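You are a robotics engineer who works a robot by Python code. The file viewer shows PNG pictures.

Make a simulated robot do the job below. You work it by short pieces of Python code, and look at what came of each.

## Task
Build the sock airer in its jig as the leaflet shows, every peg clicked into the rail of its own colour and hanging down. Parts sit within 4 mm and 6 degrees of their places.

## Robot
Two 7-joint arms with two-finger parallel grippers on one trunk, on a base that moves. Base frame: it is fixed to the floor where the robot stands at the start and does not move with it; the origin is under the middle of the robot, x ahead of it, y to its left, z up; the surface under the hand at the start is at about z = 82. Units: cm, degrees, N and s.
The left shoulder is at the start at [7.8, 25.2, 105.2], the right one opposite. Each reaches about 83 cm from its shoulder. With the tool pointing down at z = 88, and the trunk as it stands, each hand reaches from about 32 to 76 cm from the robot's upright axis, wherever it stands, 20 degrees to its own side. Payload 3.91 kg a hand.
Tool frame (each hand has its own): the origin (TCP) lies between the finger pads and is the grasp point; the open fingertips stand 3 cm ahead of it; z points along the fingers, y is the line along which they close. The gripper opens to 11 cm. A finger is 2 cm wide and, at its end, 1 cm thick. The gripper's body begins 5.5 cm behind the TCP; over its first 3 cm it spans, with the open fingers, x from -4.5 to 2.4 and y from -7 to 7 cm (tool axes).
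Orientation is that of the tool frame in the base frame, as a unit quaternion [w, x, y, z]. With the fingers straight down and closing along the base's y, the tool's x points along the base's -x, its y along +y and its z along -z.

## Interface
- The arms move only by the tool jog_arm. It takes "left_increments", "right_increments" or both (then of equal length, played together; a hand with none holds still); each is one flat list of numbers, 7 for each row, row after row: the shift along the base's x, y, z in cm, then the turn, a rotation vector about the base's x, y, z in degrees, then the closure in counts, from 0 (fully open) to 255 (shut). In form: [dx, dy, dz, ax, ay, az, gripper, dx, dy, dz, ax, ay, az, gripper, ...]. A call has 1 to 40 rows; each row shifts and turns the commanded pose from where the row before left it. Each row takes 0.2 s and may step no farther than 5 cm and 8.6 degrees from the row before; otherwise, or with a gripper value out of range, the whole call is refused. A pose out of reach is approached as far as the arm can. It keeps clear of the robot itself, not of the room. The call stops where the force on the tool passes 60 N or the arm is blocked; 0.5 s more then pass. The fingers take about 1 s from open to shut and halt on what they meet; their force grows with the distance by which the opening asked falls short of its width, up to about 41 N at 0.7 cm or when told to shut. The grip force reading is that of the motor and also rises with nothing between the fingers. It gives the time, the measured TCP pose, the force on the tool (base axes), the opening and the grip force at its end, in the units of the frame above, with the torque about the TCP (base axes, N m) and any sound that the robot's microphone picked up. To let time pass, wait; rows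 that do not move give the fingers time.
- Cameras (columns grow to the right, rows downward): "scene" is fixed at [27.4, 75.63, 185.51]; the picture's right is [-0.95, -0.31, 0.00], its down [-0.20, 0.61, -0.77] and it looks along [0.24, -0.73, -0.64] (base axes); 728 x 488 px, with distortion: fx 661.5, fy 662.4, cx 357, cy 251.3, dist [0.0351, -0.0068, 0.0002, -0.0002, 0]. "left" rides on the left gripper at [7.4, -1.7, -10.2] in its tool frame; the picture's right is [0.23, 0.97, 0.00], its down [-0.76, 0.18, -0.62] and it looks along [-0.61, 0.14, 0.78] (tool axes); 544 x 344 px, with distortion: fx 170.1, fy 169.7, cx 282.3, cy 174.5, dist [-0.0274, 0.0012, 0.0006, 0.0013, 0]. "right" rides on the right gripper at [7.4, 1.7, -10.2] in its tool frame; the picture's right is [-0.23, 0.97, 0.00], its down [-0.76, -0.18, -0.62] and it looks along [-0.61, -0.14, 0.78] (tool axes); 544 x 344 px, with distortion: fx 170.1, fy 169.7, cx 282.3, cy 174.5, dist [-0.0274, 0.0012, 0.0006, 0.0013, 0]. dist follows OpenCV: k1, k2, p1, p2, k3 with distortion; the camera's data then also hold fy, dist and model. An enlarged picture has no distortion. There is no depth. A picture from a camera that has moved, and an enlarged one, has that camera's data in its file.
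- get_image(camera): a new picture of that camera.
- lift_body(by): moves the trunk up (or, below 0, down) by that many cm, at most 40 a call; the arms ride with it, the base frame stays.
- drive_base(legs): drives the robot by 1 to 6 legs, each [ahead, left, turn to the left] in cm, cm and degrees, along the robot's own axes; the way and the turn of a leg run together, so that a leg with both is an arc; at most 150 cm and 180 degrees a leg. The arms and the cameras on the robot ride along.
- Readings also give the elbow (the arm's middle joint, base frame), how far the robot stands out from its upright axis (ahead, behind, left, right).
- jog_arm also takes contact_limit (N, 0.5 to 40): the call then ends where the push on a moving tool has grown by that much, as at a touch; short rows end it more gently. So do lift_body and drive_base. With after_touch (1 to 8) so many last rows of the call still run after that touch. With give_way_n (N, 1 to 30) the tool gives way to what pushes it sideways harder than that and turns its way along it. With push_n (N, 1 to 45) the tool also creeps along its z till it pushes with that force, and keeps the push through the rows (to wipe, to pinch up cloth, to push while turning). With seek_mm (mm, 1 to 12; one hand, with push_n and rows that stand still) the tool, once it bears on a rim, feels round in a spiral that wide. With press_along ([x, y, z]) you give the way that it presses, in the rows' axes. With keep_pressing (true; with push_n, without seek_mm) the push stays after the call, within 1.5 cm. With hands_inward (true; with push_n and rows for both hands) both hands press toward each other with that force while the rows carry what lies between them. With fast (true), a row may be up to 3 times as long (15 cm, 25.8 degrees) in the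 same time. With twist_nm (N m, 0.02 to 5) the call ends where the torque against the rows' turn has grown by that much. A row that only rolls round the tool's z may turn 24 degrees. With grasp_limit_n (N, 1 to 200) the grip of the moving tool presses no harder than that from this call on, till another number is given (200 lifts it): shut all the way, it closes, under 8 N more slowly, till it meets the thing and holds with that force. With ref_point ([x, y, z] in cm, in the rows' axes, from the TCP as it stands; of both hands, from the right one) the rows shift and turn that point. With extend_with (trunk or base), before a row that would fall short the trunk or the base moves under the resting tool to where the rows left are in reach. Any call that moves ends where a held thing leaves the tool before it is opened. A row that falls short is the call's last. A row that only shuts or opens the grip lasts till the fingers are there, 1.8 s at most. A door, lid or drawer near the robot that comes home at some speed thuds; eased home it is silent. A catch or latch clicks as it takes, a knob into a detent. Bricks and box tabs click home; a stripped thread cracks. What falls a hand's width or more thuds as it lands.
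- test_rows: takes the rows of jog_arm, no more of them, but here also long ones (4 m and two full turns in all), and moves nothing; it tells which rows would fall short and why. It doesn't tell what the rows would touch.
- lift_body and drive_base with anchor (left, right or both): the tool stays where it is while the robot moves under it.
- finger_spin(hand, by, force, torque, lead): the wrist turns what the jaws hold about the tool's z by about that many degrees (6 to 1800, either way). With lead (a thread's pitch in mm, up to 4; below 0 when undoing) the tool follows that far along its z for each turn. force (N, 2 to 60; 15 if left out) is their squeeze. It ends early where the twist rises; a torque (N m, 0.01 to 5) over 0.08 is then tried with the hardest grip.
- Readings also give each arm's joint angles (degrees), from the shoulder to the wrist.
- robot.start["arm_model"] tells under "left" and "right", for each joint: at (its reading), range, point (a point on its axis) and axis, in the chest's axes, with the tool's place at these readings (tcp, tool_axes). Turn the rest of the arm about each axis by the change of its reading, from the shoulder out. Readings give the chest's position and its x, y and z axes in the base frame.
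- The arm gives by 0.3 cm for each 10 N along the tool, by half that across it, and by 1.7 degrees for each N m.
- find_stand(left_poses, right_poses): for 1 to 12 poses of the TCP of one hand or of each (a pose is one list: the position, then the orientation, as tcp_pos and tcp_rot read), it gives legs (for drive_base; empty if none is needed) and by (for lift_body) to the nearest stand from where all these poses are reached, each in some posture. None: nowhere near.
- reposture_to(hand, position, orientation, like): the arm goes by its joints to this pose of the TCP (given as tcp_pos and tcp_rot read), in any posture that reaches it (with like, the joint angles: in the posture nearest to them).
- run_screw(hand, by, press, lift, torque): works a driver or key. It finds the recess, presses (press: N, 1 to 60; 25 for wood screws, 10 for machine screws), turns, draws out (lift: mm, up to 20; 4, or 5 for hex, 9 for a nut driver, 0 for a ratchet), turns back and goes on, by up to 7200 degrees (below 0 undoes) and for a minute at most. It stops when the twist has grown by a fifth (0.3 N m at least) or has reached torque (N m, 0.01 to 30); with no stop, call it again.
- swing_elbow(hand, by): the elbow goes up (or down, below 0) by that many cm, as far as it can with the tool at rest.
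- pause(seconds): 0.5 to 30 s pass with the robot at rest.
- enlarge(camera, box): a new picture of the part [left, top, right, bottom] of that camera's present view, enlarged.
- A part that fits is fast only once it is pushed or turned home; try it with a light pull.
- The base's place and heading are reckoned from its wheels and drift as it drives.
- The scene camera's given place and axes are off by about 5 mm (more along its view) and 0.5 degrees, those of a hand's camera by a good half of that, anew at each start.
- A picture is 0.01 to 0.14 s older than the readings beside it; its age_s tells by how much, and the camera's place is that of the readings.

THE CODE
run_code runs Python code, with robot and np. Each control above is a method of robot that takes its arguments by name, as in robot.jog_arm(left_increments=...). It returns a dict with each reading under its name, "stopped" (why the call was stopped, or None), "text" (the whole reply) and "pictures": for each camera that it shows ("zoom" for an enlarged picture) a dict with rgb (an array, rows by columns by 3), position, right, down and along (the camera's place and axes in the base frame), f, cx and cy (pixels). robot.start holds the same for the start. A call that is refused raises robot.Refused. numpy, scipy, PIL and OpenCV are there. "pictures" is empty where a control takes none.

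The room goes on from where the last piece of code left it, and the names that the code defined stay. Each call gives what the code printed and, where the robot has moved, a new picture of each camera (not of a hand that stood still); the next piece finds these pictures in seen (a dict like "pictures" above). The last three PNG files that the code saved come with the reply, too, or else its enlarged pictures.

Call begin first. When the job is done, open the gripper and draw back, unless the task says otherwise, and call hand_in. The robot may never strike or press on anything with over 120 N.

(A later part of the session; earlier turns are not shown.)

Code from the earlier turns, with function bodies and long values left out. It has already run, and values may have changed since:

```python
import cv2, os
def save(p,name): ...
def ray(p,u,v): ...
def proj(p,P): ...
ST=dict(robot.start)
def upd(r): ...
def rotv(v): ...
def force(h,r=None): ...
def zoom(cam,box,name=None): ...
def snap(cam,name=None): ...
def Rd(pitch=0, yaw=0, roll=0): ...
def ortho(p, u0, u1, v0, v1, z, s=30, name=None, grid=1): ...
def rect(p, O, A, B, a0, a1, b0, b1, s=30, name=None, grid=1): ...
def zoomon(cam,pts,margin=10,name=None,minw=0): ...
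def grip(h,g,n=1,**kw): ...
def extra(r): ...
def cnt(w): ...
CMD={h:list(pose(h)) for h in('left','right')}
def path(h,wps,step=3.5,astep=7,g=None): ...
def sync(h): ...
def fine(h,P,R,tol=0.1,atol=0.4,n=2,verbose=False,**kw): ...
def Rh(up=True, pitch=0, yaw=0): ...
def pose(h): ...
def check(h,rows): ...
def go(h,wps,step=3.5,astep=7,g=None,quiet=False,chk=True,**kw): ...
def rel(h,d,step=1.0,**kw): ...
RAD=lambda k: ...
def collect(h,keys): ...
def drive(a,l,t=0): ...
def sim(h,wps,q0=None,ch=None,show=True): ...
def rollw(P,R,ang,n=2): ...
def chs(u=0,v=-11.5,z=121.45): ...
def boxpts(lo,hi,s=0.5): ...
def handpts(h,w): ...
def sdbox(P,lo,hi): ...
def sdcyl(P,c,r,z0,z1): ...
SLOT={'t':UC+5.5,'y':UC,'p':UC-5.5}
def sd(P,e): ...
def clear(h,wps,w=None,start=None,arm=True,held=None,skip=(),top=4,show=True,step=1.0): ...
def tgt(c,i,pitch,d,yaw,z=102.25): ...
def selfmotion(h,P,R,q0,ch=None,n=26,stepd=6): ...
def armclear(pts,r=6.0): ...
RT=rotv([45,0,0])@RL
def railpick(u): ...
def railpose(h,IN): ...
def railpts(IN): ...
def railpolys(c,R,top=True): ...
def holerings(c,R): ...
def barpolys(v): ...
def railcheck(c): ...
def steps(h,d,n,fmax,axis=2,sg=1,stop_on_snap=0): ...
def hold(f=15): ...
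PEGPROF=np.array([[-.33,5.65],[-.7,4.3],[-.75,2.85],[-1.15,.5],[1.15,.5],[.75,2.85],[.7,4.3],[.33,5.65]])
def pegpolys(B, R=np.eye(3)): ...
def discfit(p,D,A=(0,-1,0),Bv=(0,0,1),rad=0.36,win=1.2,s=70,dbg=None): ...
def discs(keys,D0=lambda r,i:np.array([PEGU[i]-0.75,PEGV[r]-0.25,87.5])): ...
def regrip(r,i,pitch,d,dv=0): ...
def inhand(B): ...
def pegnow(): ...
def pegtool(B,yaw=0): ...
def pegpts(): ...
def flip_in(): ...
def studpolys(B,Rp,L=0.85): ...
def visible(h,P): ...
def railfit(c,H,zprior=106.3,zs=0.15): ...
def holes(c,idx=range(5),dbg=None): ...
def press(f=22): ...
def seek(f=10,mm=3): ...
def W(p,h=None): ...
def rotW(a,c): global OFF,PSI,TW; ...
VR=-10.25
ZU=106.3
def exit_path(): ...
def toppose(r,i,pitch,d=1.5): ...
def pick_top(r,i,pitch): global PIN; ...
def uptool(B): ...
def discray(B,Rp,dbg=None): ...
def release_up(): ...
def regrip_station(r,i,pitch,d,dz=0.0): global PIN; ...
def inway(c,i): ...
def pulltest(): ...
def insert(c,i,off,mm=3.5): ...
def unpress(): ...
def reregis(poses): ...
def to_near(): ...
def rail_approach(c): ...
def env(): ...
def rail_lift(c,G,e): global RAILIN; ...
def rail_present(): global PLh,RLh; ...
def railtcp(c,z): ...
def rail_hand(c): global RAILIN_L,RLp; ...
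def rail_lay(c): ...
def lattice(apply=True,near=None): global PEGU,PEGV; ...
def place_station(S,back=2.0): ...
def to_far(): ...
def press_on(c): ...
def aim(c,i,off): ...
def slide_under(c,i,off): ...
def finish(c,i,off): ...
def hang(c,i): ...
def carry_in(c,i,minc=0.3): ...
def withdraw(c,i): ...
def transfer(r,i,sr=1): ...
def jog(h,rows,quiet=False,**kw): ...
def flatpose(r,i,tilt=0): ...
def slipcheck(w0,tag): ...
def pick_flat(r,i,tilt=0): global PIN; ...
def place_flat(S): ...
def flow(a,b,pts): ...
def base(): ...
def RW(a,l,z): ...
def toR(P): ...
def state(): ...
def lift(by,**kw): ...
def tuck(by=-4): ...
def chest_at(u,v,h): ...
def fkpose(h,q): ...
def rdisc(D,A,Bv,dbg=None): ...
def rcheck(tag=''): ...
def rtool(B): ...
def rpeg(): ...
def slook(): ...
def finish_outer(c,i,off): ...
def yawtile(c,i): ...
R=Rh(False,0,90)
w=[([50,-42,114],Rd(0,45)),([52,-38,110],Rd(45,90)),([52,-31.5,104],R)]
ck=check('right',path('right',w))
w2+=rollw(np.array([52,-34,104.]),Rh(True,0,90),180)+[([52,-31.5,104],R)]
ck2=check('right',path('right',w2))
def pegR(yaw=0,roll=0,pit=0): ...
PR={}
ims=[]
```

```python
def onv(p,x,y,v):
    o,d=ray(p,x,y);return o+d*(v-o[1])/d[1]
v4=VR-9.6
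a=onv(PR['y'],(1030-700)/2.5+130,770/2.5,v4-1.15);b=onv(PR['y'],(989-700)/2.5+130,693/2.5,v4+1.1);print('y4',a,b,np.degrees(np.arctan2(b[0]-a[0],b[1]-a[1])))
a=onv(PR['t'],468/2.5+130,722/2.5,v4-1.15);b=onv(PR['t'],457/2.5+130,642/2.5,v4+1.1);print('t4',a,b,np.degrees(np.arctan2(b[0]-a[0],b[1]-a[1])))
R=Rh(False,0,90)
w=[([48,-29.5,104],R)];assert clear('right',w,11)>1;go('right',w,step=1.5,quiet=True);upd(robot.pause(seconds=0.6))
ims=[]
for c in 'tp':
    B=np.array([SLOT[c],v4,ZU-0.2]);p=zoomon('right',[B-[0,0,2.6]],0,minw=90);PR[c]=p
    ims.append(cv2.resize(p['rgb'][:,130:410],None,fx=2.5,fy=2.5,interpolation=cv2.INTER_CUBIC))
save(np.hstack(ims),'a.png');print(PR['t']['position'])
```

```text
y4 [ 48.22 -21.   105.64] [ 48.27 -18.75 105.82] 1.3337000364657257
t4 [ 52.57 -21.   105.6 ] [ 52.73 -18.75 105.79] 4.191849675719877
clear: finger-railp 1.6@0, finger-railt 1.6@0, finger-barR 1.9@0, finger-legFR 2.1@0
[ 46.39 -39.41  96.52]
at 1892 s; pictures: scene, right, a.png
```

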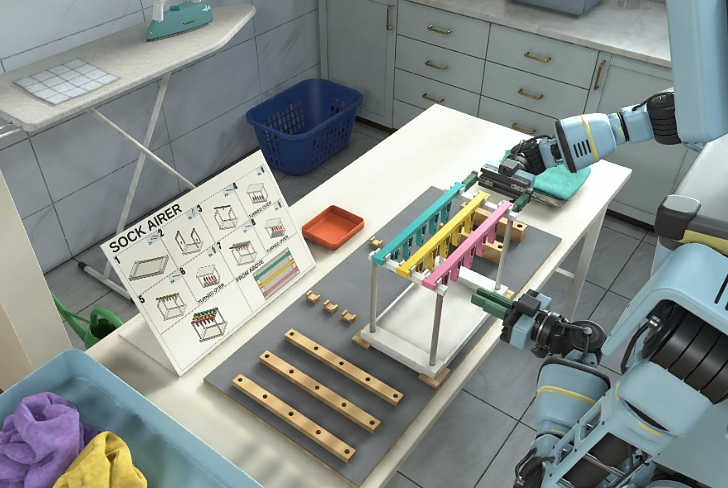

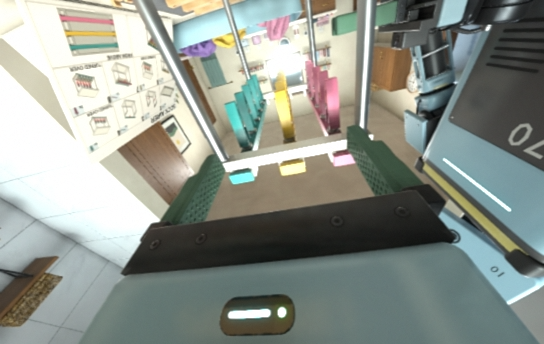

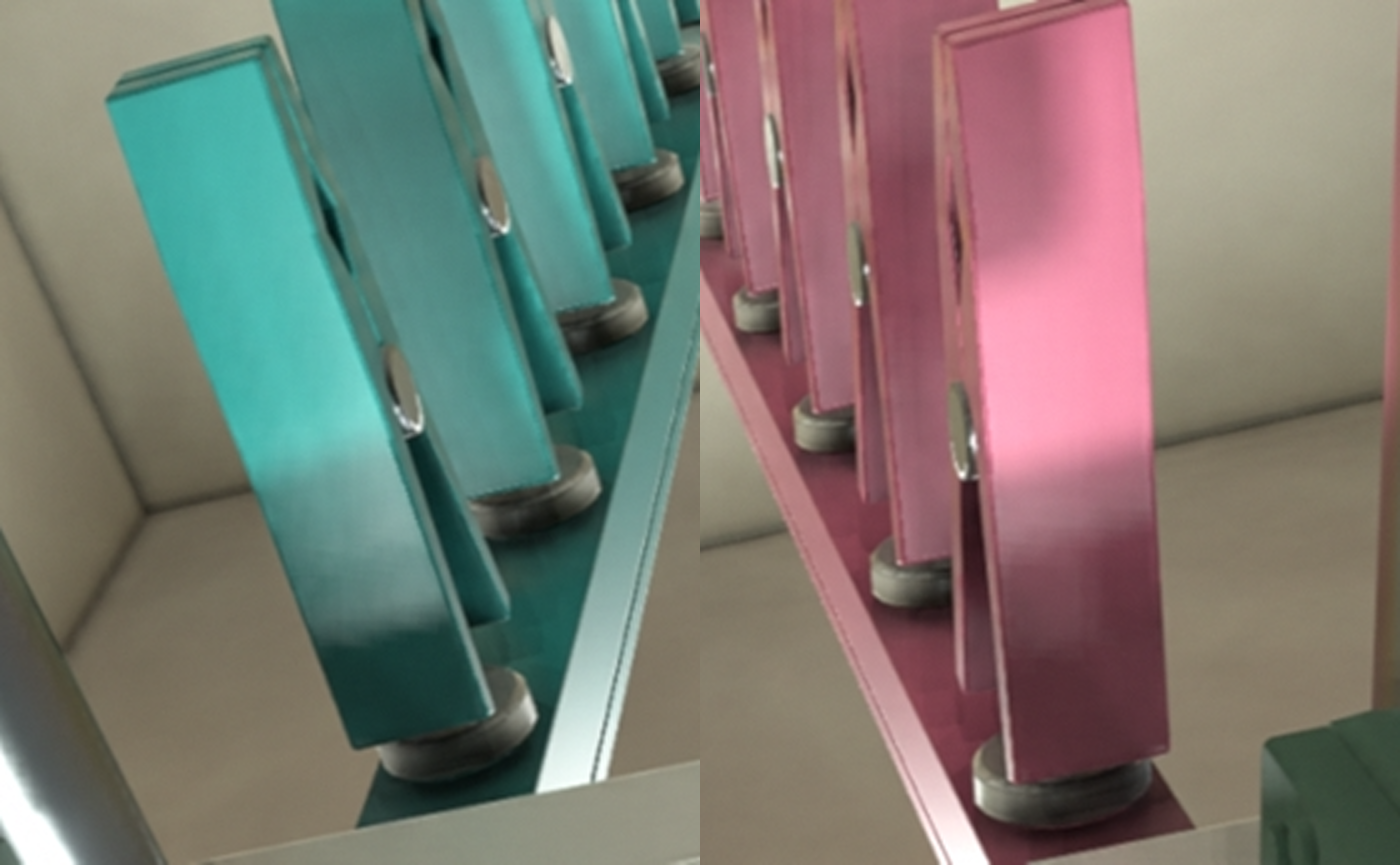

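```python
def yawof(p,pa,pb,vc,x0=0):
    a=onv(p,(pa[0]-x0)/2.5+130,pa[1]/2.5,vc-0.88);b=onv(p,(pb[0]-x0)/2.5+130,pb[1]/2.5,vc+0.88);print(a,b,'yaw',round(-np.degrees(np.arctan2(b[0]-a[0],b[1]-a[1])),1))
yawof(PR['t'],(494,712),(508,619),v4);yawof(PR['t'],(558,478),(580,407),v4+4.8);yawof(PR['t'],(613,299),(629,247),v4+9.6)
yawof(PR['p'],(1007,780),(961,692),v4,700);yawof(PR['p'],(897,563),(863,503),v4+4.8,700)
ims=[]
for c,vv in(('t',v4),('t',v4+4.8),('p',v4)):
    B=np.array([SLOT[c],vv,105.65]);p=zoomon('right',[B],0,minw=90);ims.append(ortho(p,SLOT[c]-1.5,SLOT[c]+1.5,vv-2,vv+2,105.68,110,grid=0.25))
save(np.hstack(ims),'a.png')
```

```text
[ 52.52 -20.73 105.63] [ 52.67 -18.97 105.64] yaw -4.8
[ 52.62 -15.93 105.67] [ 52.62 -14.17 105.66] yaw -0.0
[ 52.62 -11.13 105.64] [ 52.63  -9.37 105.66] yaw -0.5
[ 42.8  -20.73 105.66] [ 42.8  -18.97 105.64] yaw -0.1
[ 42.78 -15.93 105.61] [ 42.8  -14.17 105.62] yaw -0.5
at 1892 s; pictures: a.png
```

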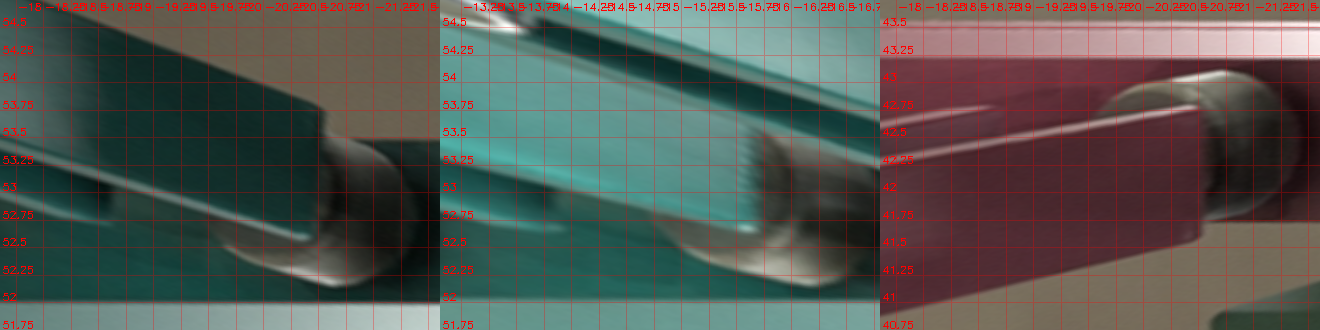

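```python
rel('right',[0,-4,0],step=1.5,quiet=True)
R=Rh(False,0,-90)
w=[([34,-8.5,100],Rh(False,0,0))]+exit_path()[:2]+[([43,19,104],Rh(False,0,-60)),([45.5,13,104],R)]
sim('left',w);cl=clear('left',w,1,top=6);ck=check('left',path('left',w));print(ck)
if cl>1 and not ck:
    go('left',w,step=3,astep=7,quiet=True)
    w=[([45.5,9.5,104],R)];assert clear('left',w,11)>1
    grip('left',0,n=2,quiet=True);go('left',w,step=1.5,quiet=True);upd(robot.pause(seconds=0.6))
    v0=VR+9.6;PL={};ims=[]
    for c in 'ty':
        B=np.array([SLOT[c],v0,ZU-0.2]);p=zoomon('left',[B-[0,0,2.6]],0,minw=90);PL[c]=p
        ims.append(cv2.resize(p['rgb'][:,130:410],None,fx=2.5,fy=2.5,interpolation=cv2.INTER_CUBIC))
    save(np.hstack(ims),'a.png');print(PL['t']['position'])
```

```text
[ 34.   -8.5 100. ] z [1. 0. 0.] q [17, 18, -72, 121, -71, -77, 73] minmargin 23 err 0.0 elbow [ 7. 21. 94.] wrist [ 15.  -9. 100.]
[ 34.5  -3.  100.5] z [ 0.87 -0.5   0.  ] q [22, 47, -69, 132, -59, -44, 88] minmargin 12 err 0.0 elbow [  8.  36. 102.] wrist [ 18.   6. 101.]
[ 34.5  13.  101. ] z [ 0.87 -0.5   0.  ] q [10, 76, -55, 132, -84, -38, 131] minmargin 10 err 0.0 elbow [  3.  45. 116.] wrist [ 18.  22. 101.]
[ 43  19 104] z [ 0.5  -0.87  0.  ] q [115, 68, -147, 103, -127, -54, 172] minmargin 0 err 13.6 elbow [ 15.  44. 128.] wrist [ 36.  34. 108.]
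[ 45.5  13.  104. ] z [ 0. -1.  0.] q [113, 43, -147, 85, -131, -79, 172] minmargin 0 err 20.9 elbow [ 26.  35. 130.] wrist [ 48.  27. 110.]
clear: finger-legNL 2.1@2, finger-barL 3.7@2
left hand would fall short: row 15, 16, 17, 18, 19, 20, 21, 22 (row 15: joint 7 at its end (1 is at the shoulder); short by 1.6 cm and 5.0 degrees; another posture of the arm reaches the last pose; with extend_with the robot looks for a place from which the rows are in reach)
at 1893 s; pictures: scene, right
```

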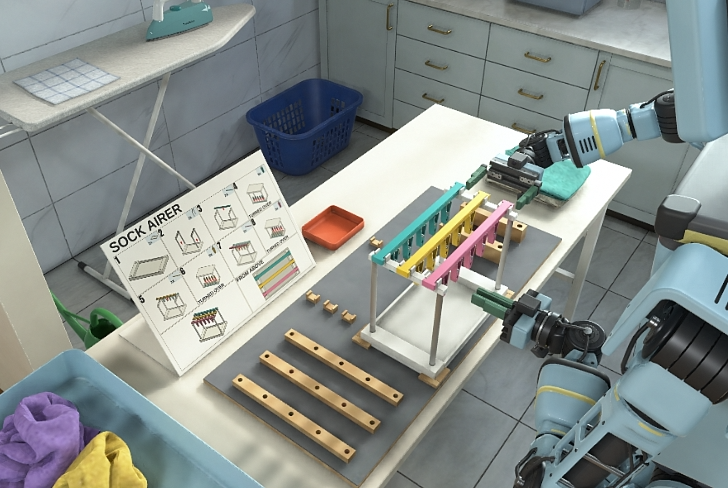

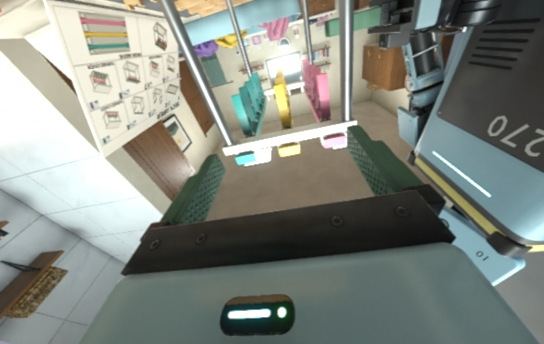

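```python
ok=None
for a in(45,-45):
    R=Rh(False,0,-90)@rotv([0,0,a])
    w=[([34,-8.5,100],Rh(False,0,0))]+exit_path()[:2]+[([41,19,103],Rh(False,0,-40)@rotv([0,0,a])),([43,16,102],Rh(False,0,-65)@rotv([0,0,a])),([44,13,102],R)]
    ck=check('left',path('left',w));print(a,R[:,0],ck)
    if not ck: ok=(w,R);sim('left',w);clear('left',w,1,top=6)
```

```text
45 [ 0.71  0.   -0.71] None
[ 34.   -8.5 100. ] z [1. 0. 0.] q [17, 18, -72, 121, -71, -77, 73] minmargin 23 err 0.0 elbow [ 7. 21. 94.] wrist [ 15.  -9. 100.]
[ 34.5  -3.  100.5] z [ 0.87 -0.5   0.  ] q [22, 47, -69, 132, -59, -44, 88] minmargin 12 err 0.0 elbow [  8.  36. 102.] wrist [ 18.   6. 101.]
[ 34.5  13.  101. ] z [ 0.87 -0.5   0.  ] q [10, 76, -55, 132, -84, -38, 131] minmargin 10 err 0.0 elbow [  3.  45. 116.] wrist [ 18.  22. 101.]
[ 41  19 103] z [ 0.77 -0.64  0.  ] q [24, 81, -56, 117, -118, -29, 135] minmargin 15 err 0.0 elbow [  5.  46. 119.] wrist [ 26.  31. 103.]
[ 43  16 102] z [ 0.42 -0.91  0.  ] q [71, 72, -102, 99, -154, -46, 172] minmargin 0 err 0.6 elbow [ 12.  44. 120.] wrist [ 35.  33. 102.]
[ 44  13 102] z [ 0. -1.  0.] q [100, 49, -144, 80, -147, -75, 172] minmargin 0 err 0.5 elbow [ 24.  37. 125.] wrist [ 44.  32. 102.]
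clear: finger-legNL 2.1@2, finger-barL 3.7@2, forearm-tub 4.1@5
-45 [-0.71 -0.   -0.71] left hand would fall short: row 16, 17, 18, 19, 20, 21, 22, 23, 24, 25, 26, 27 (row 16: joint 7 at its end (1 is at the shoulder); short by 0.7 cm and 4.0 degrees; another posture of the arm reaches the last pose; with extend_with the robot looks for a place from which the rows are in reach)
at 1893 s; pictures: scene
```

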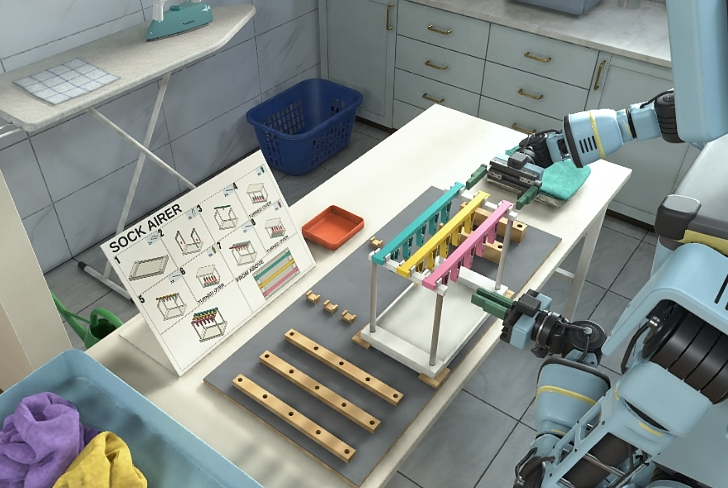

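```python
R=Rh(False,0,-65)@rotv([0,0,85])
w=[([34,-8.5,100],Rh(False,0,0))]+exit_path()[:2]+[([41,19,101],Rh(False,0,-35)@rotv([0,0,85])),([44.5,11,96.5],R)]
sim('left',w);cl=clear('left',w,1,top=6);ck=check('left',path('left',w));print(ck)
if cl>1 and not ck:
    go('left',w,step=3,astep=7,quiet=True);upd(robot.pause(seconds=0.6))
    v0=VR+9.6;PL={};ims=[]
    for c in 'ty':
        B=np.array([SLOT[c],v0,ZU-0.2]);p=zoomon('left',[B-[0,0,1.5]],0,minw=90);PL[c]=p
        ims.append(cv2.resize(p['rgb'][:,130:410],None,fx=2.5,fy=2.5,interpolation=cv2.INTER_CUBIC))
    save(np.hstack(ims),'a.png');print(PL['t']['position'])
```

```text
[ 34.   -8.5 100. ] z [1. 0. 0.] q [17, 18, -72, 121, -71, -77, 73] minmargin 23 err 0.0 elbow [ 7. 21. 94.] wrist [ 15.  -9. 100.]
[ 34.5  -3.  100.5] z [ 0.87 -0.5   0.  ] q [22, 47, -69, 132, -59, -44, 88] minmargin 12 err 0.0 elbow [  8.  36. 102.] wrist [ 18.   6. 101.]
[ 34.5  13.  101. ] z [ 0.87 -0.5   0.  ] q [10, 76, -55, 132, -84, -38, 131] minmargin 10 err 0.0 elbow [  3.  45. 116.] wrist [ 18.  22. 101.]
[ 41  19 101] z [ 0.82 -0.57  0.  ] q [19, 78, -54, 117, -108, -30, 82] minmargin 14 err 0.0 elbow [  4.  46. 117.] wrist [ 25.  30. 101.]
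[44.5 11.  96.5] z [ 0.42 -0.91  0.  ] q [62, 62, -96, 93, -152, -43, 127] minmargin 12 err 0.0 elbow [ 16.  41. 115.] wrist [36. 28. 96.]
clear: finger-legNL 2.1@2, finger-barL 3.7@2, forearm-tub 4.3@4
None
[46.71 23.22 94.3 ]
at 1901 s; pictures: scene, right, left, a.png
```

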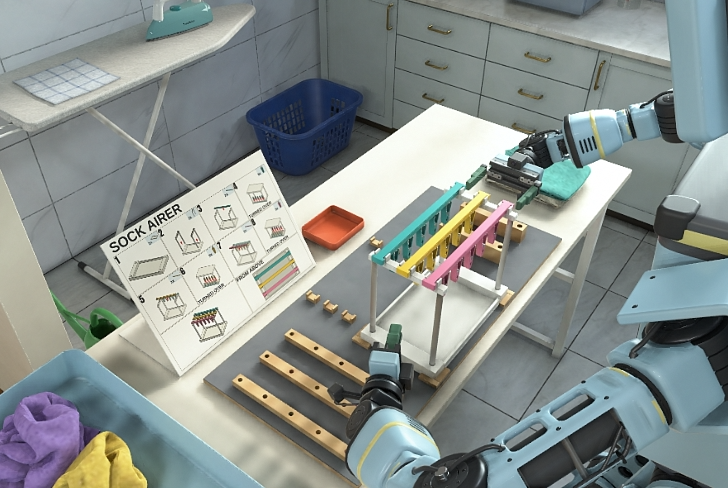

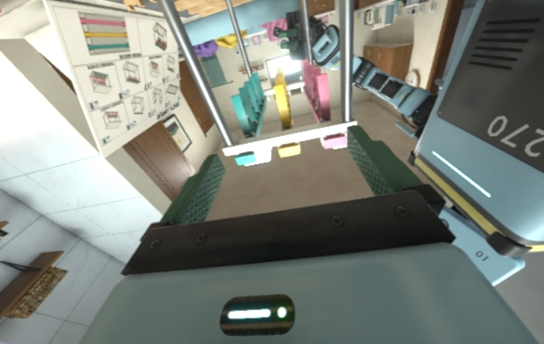

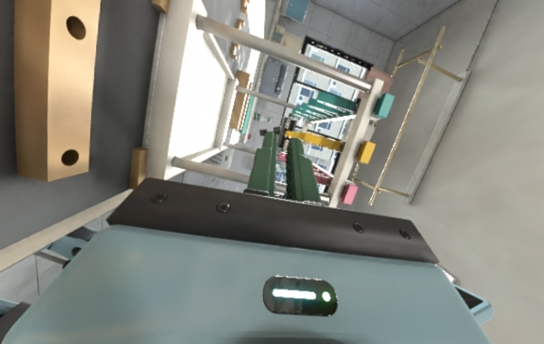

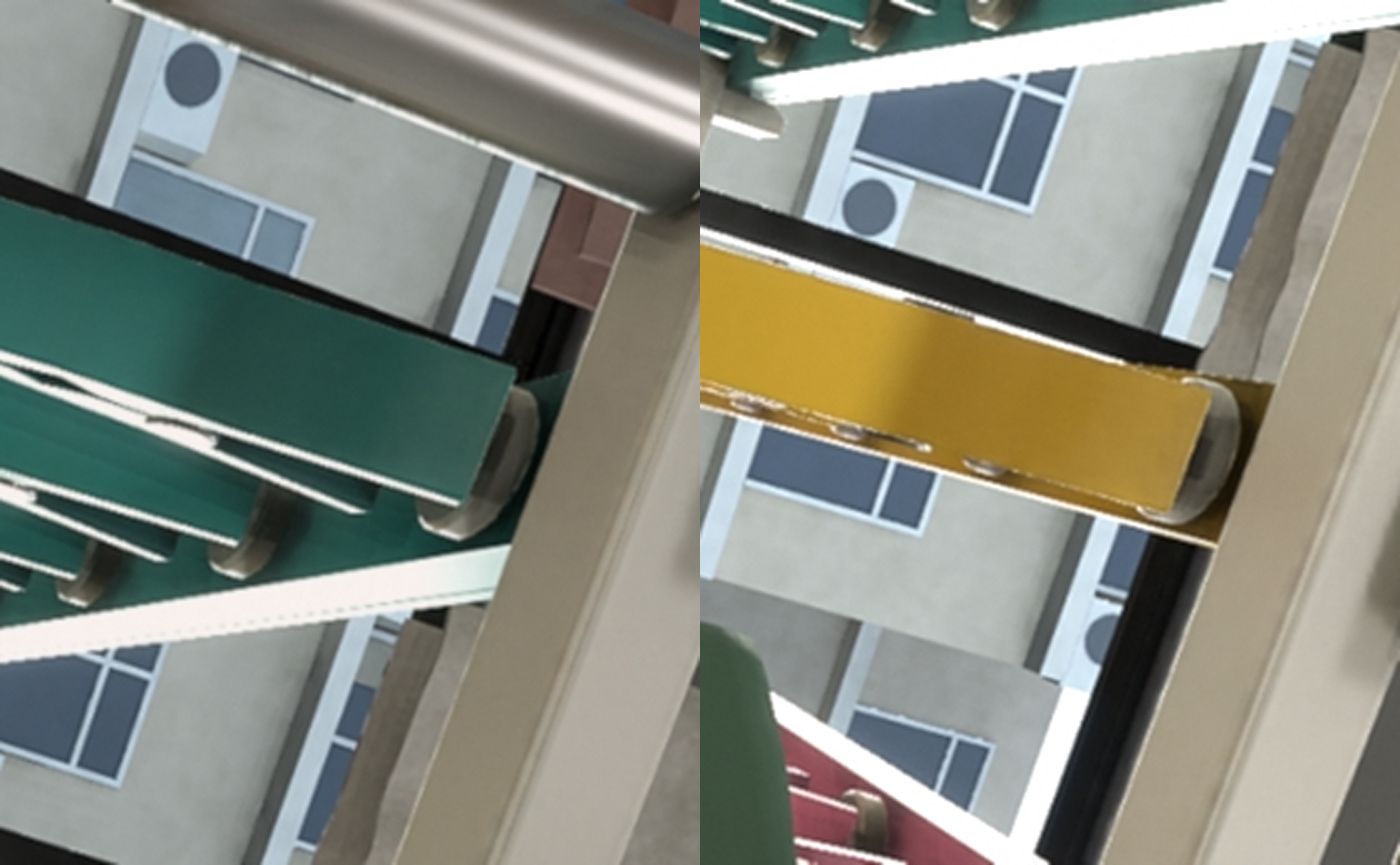

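```python
def yawofL(p,pa,pb,vc,x0=0):
    a=onv(p,(pa[0]-x0)/2.5+130,pa[1]/2.5,vc+0.98);b=onv(p,(pb[0]-x0)/2.5+130,pb[1]/2.5,vc-0.98);print(a,b,'yaw',round(-np.degrees(np.arctan2(a[0]-b[0],a[1]-b[1])),1))
yawofL(PL['t'],(459,502),(362,511),v0);yawofL(PL['t'],(238,542),(166,558),v0-4.8)
t,R=CMD['left'];w=[(t+[-3.5,0.5,0],R)];assert clear('left',w,1)>1;go('left',w,step=1.5,quiet=True);upd(robot.pause(seconds=0.6))
ims=[]
for c in 'ty':
    B=np.array([SLOT[c],v0,ZU-0.2]);p=zoomon('left',[B-[0,0,1.5]],0,minw=90);PL[c]=p
    ims.append(cv2.resize(p['rgb'][:,130:410],None,fx=2.5,fy=2.5,interpolation=cv2.INTER_CUBIC))
save(np.hstack(ims),'a.png');print(PL['t']['position'])
```

```text
[ 52.62   0.33 105.51] [ 52.74  -1.63 105.54] yaw 3.5
[ 52.69  -4.47 105.58] [ 52.69  -6.43 105.59] yaw -0.3
clear: forearm-tub 4.3@0
[43.25 23.54 94.31]
at 1903 s; pictures: scene, left, a.png
```

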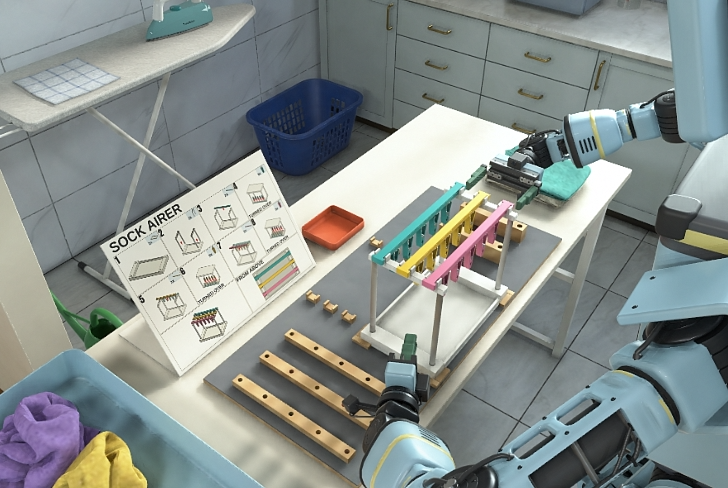

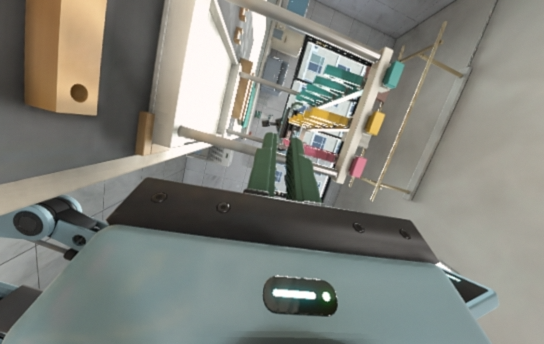

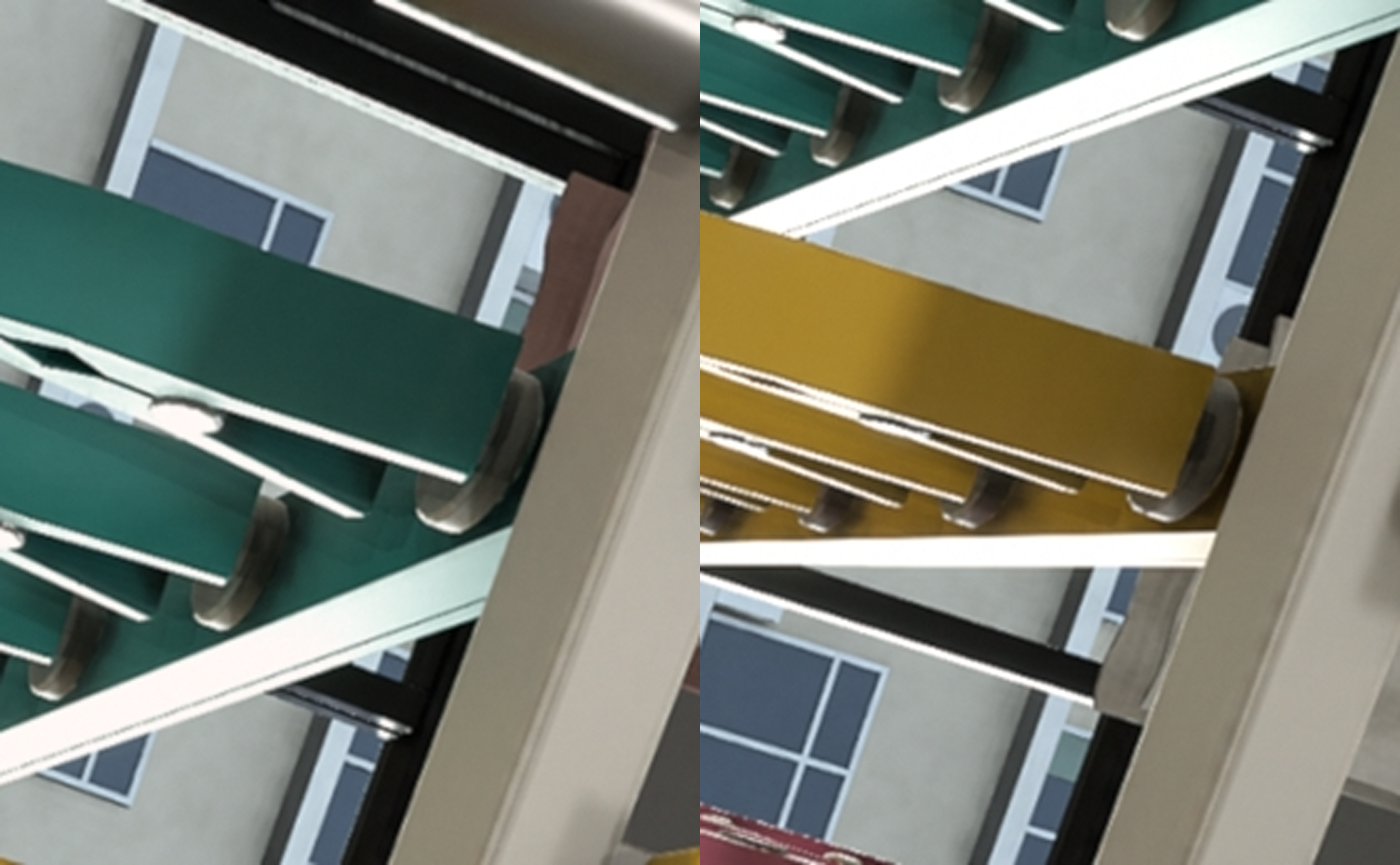

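```python
yawofL(PL['t'],(467,478),(357,516),v0);yawofL(PL['y'],(1163,496),(1076,491),v0,700);yawofL(PL['y'],(962,502),(897,505),v0-4.8,700)
w=[([41,19,102],Rh(False,0,-35)@rotv([0,0,85])),([42,24,108],Rh(False,0,0)@rotv([0,0,110]))]
assert clear('left',w,1)>1;go('left',w,step=3,astep=7,quiet=True)
R=Rh(False,0,90)
w=[([44.5,-33.5,102],R),([44.5,-30.5,102],R)];assert clear('right',w,11)>1;go('right',w,step=1.5,quiet=True);upd(robot.pause(seconds=0.6))
ims=[]
for c in 'ty':
    B=np.array([SLOT[c],v4,ZU-0.2]);p=zoomon('right',[B-[0,0,1.5]],0,minw=90);PR[c]=p
    ims.append(cv2.resize(p['rgb'][:,130:410],None,fx=2.5,fy=2.5,interpolation=cv2.INTER_CUBIC))
save(np.hstack(ims),'a.png');print(PR['t']['position'])
```

```text
[ 52.61   0.33 105.46] [ 52.72  -1.63 105.44] yaw 3.1
[ 47.14   0.33 105.47] [ 47.24  -1.63 105.51] yaw 2.9
[ 47.18  -4.47 105.53] [ 47.19  -6.43 105.55] yaw 0.1
clear: forearm-tub 4.6@0
clear: finger-legNR 3.3@1, finger-barR 3.5@1, finger-raily 4.1@1, finger-railt 4.1@1
[ 42.79 -40.21  94.68]
at 1908 s; pictures: scene, right, left, a.png
```

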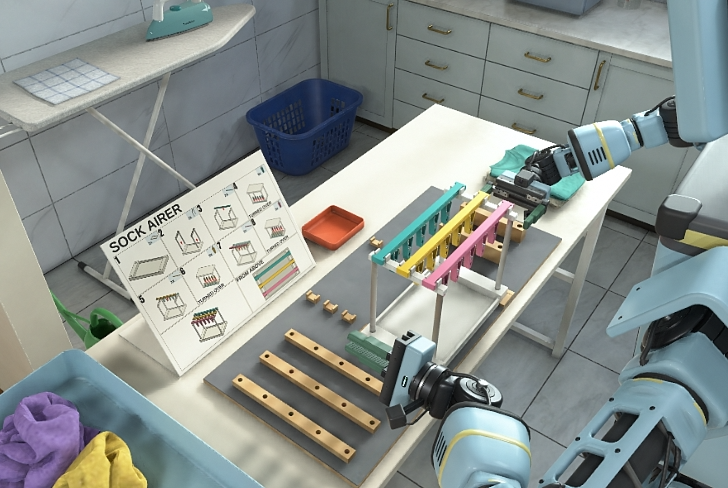

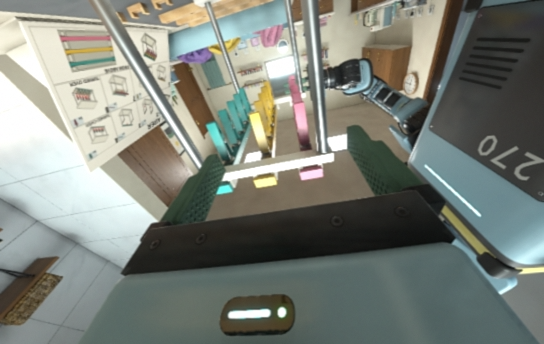

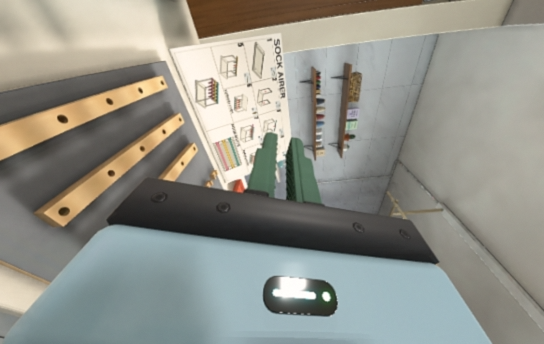

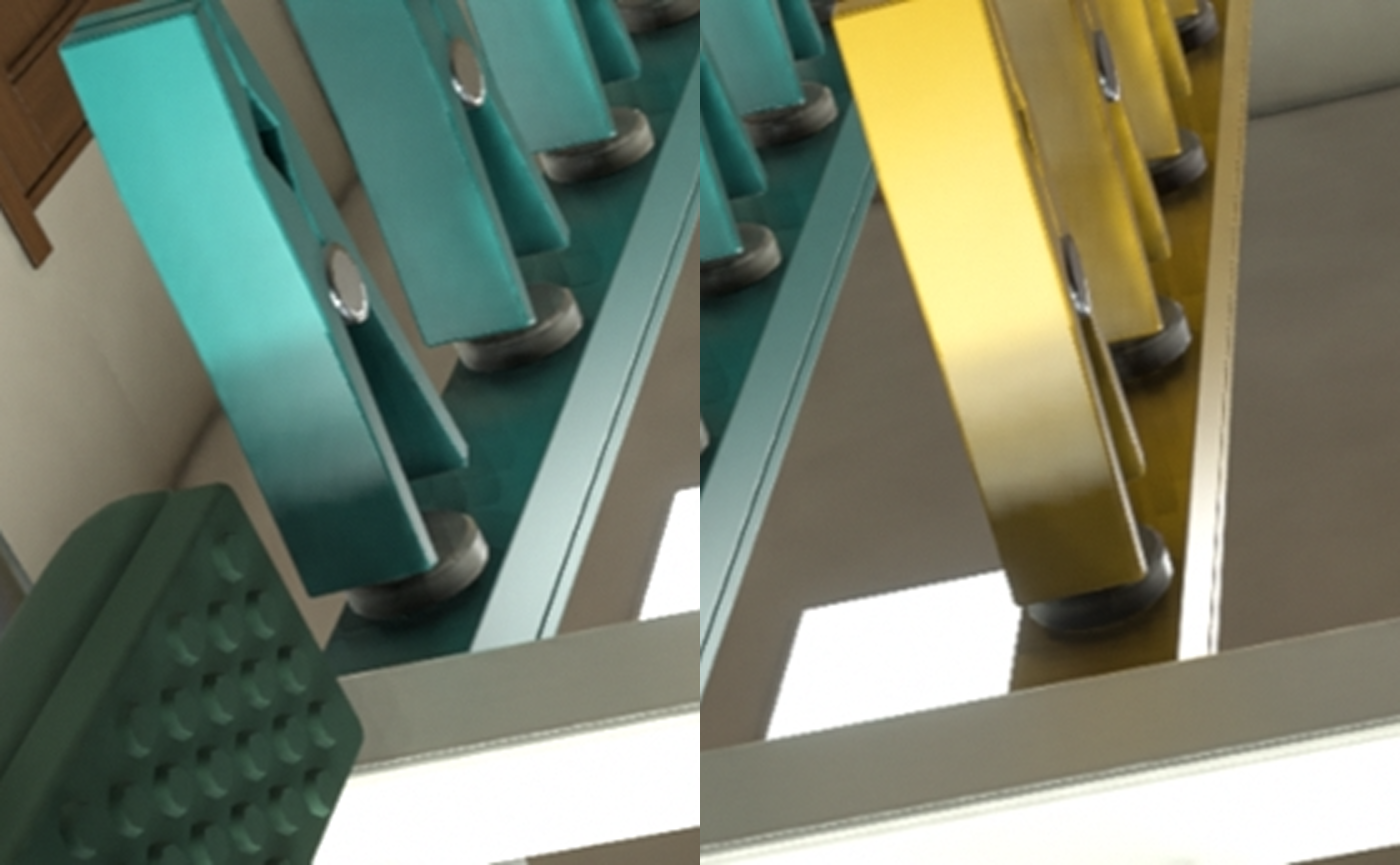

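```python
yawof(PR['y'],(1146,571),(1142,474),v4,700);yawof(PR['t'],(437,560),(466,466),v4);yawof(PR['t'],(535,323),(566,249),v4+4.8)
R=Rh(False,0,90)
w=[([40.55,-30.5,99.5],R)];assert clear('right',w+[([40.55,-25.5,99.5],R)],4)>0.8
go('right',w,g=cnt(4),step=1.5,quiet=True);go('right',[([40.55,-25.5,99.5],R)],step=0.8,quiet=True,contact_limit=3);fine('right',np.array([40.55,-25.5,99.5]),R,verbose=True);upd(robot.pause(seconds=0.6))
p=zoomon('right',[[40.55,-23.87,99]],0,minw=110)
save(rect(p,np.array([40.55,-23.95,99.0]),[1,0,0],[0,0,1],-2,2,-3,3,100,grid=0.5),'a.png');print(pose('right')[0],p['position'])
```

```text
[ 46.92 -20.73 105.58] [ 47.05 -18.97 105.55] yaw -4.3
[ 52.39 -20.73 105.49] [ 52.54 -18.97 105.52] yaw -5.0
[ 52.52 -15.93 105.58] [ 52.54 -14.17 105.58] yaw -0.5
clear: finger-legNR 1.4@1, finger-hungp4 1.9@1, finger-barR 3.4@0, finger-hungwp4 3.8@1
  end [0.02 0.14 0.04] [-0.07  0.05 -0.46]
[ 40.54 -25.65  99.47] [ 38.89 -35.55  92.17]
at 1913 s; pictures: scene, right, a.png
```

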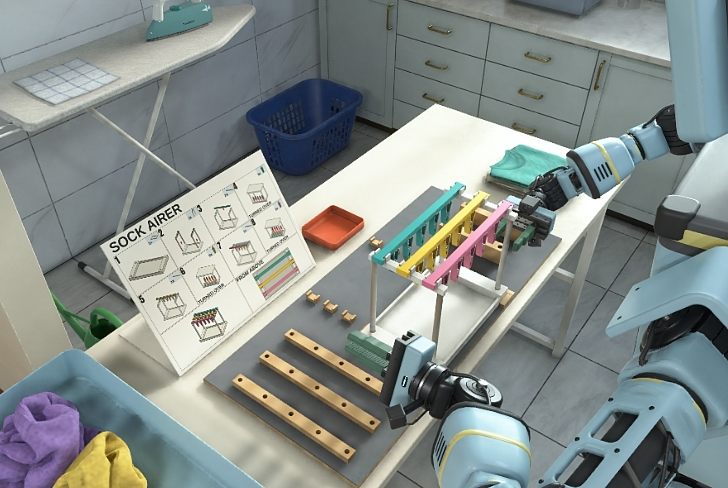

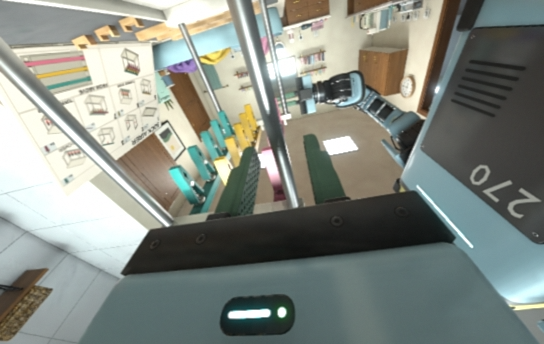

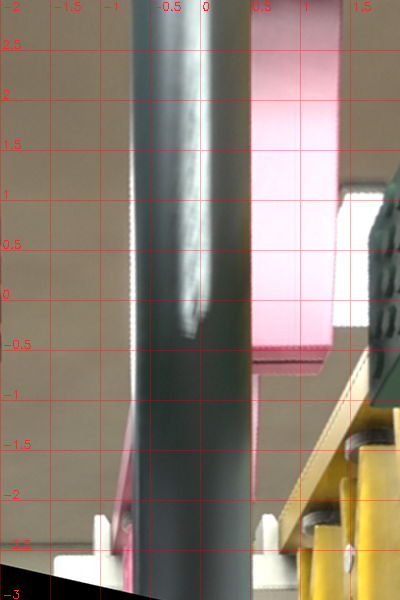

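```python
rel('right',[-0.08,0,0],quiet=True);upd(robot.pause(seconds=0.5))
box=[420,240,540,320]
a0=zoom('scene',box)
grip('right',255,n=3,grasp_limit_n=12);print(force('right'))
a1=zoom('scene',box)
def spx(P): return tuple(proj(a1,np.array(P,float))[0])
A=cv2.cvtColor(a1['rgb'],cv2.COLOR_RGB2GRAY)
pts=[(500,318),(483,277),(110,115)]
for k in range(5):
    if np.linalg.norm(force('right'))>4.5: break
    r=jog('right',[[0,0,0.06,0,0,0,255]]+[[0]*6+[255]]*3,quiet=True)
    a2=zoom('scene',box);f=flow(a1,a2,pts)
    print(k,pose('right')[0][2].round(2),force('right').round(1),f.round(1).tolist())
    if f[0][1]<-1.2: break
im=a2['rgb'].copy()
for q in pts: cv2.circle(im,q,12,(255,0,0),1)
save(im,'a.png')
```

```text
R t=1917 [ 40.47 -25.58  99.51] z [-0.  1.  0.] F [-0.2 -0.1 -0.1] T [-0.    0.01 -0.03] open 1.1 gf 15.6 q [71, 53, -100, 93, 8, 51, 50] 
[-0.19 -0.07 -0.1 ]
0 99.52 [-1.9 -0.9 -4.2] [[-0.4000000059604645, -0.5], [-0.5, -0.4000000059604645], [-0.4000000059604645, -0.20000000298023224]]
at 1918 s; pictures: scene, right, a.png
```

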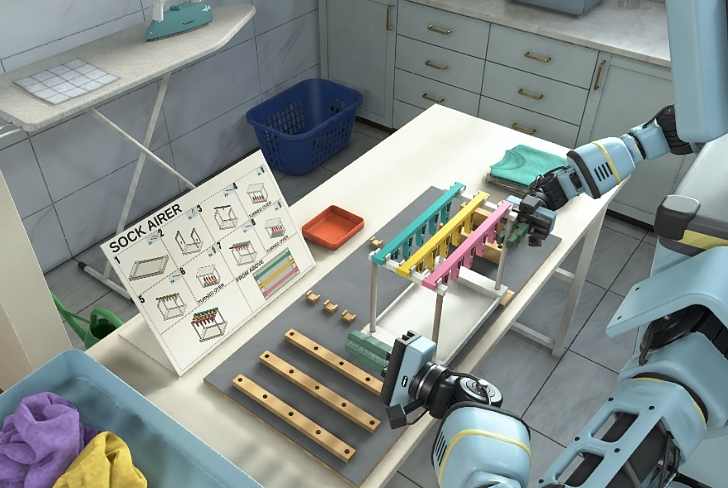

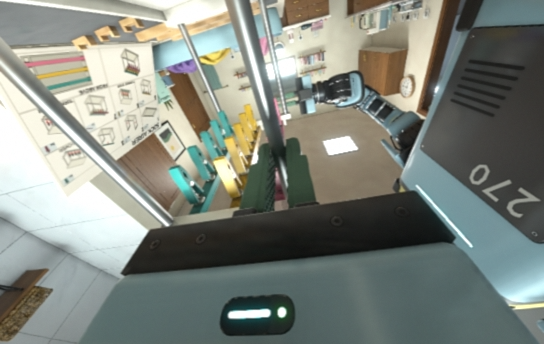

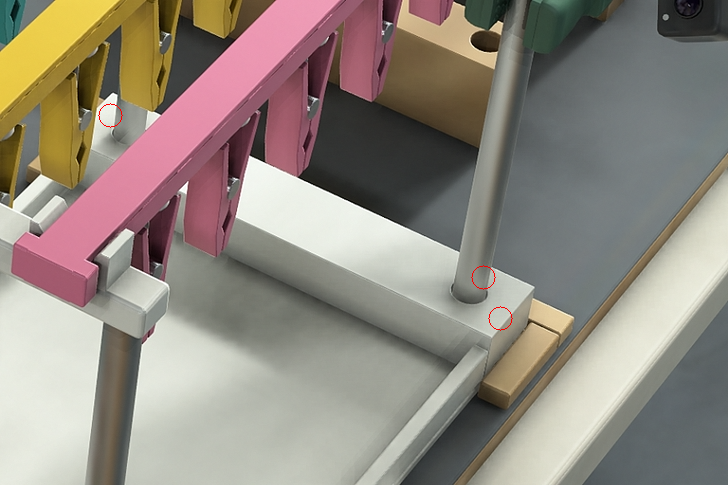

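```python
jog('right',[[0,0,-0.07,0,0,0,255]]+[[0]*6+[255]]*3,quiet=True);print(force('right'))
grip('right',cnt(4),n=2,quiet=True,grasp_limit_n=200);sync('right')
rel('right',[0,-6,0],step=1,quiet=True)
w=[([44,-42,112],CMD['right'][1]),([44,-46,120],CMD['right'][1])];assert clear('right',w,11)>1.5
go('right',w,g=0,step=3,quiet=True)
w=[([44,28,116],CMD['left'][1])];assert clear('left',w,11)>1.5
go('left',w,g=0,step=3,quiet=True)
upd(robot.pause(seconds=3));r=robot.pause(seconds=2);upd(r);extra(r)
a2=zoom('scene',box);print(flow(a0,a2,pts).round(1).tolist());print(ST['left_opening'],ST['right_opening']);state()
zoom('scene',[330,170,550,400],'a.png');zoom('scene',[360,170,530,310],'b.png')
```

```text
[ 1.85 -2.85  2.2 ]
clear: finger-barR 5.9@0, finger-legNR 6.5@0, finger-railp 6.9@0
clear: >3
[[-37.0, 37.5], [-2.0, -1.399999976158142], [-0.8999999761581421, -0.699999988079071]]
10.94 11.0
base [  0.9 -11.7] 0.2 chest(R) [ -2.   -0.  126.1] pitch 7.1 out [50.5, 28.0, 65.4, 62.1] travel [-51.4, 0.1]
   left tcp [ 44.   27.9 116.1] elbow [  2.6  46.9 126. ] q [ 48.  92. -64. 136. -31. -49.   3.]
   right tcp [ 44.1 -46.2 120.1] elbow [ 13.8 -67.8 124.9] q [ 93.  72. -94.  83.   1.  80.  81.]
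at 1930 s; pictures: scene, right, left, a.png, b.png
```

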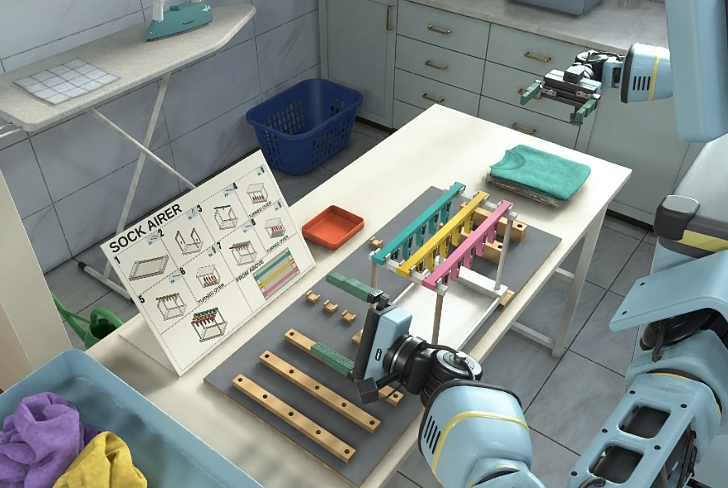

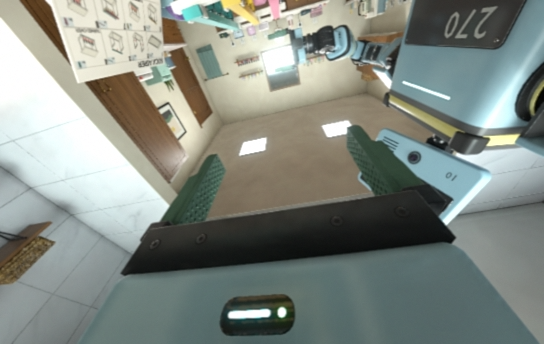

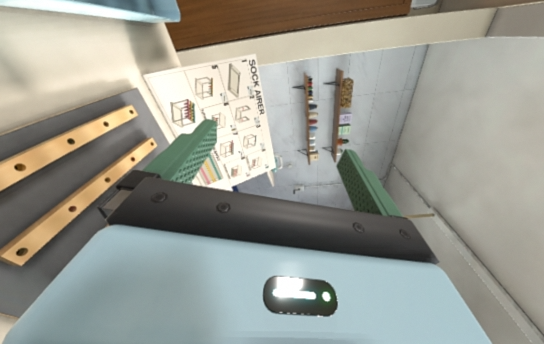

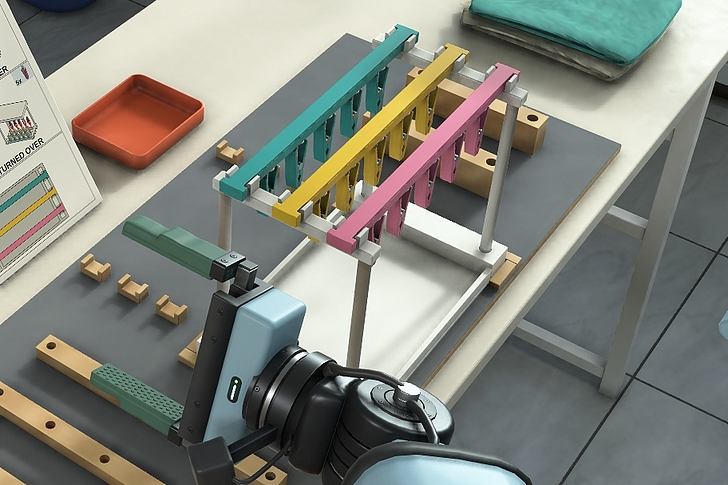

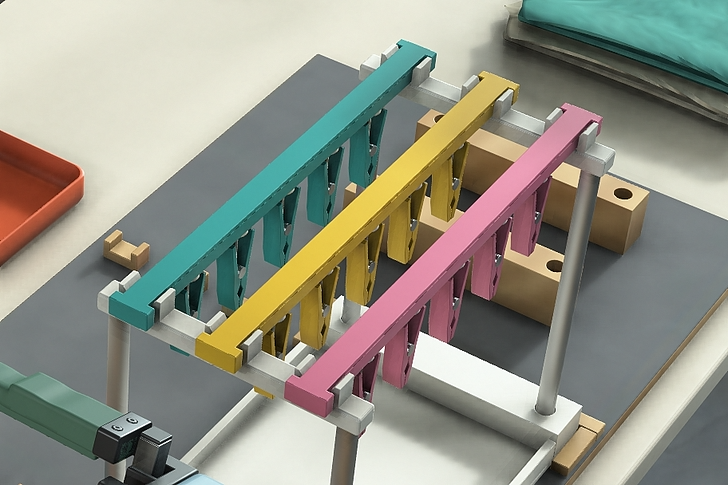

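```python
w=[([40,44,120],rotv([0,0,35])@CMD['left'][1])];assert clear('left',w,11)>1.5
go('left',w,step=3,quiet=True);upd(robot.pause(seconds=1))
now=snap('scene')['rgb'];st=robot.start['pictures']['scene']['rgb']
save(np.vstack([st,now]),'b.png')
c=lambda im:cv2.resize(im[265:395,345:525],None,fx=4,fy=4,interpolation=cv2.INTER_CUBIC)
save(np.hstack([c(st),c(now)]),'c.png')
zoom('scene',[345,250,540,400],'a.png')
```

```text
clear: >3
at 1933 s; pictures: scene, left, b.png, c.png, a.png
```

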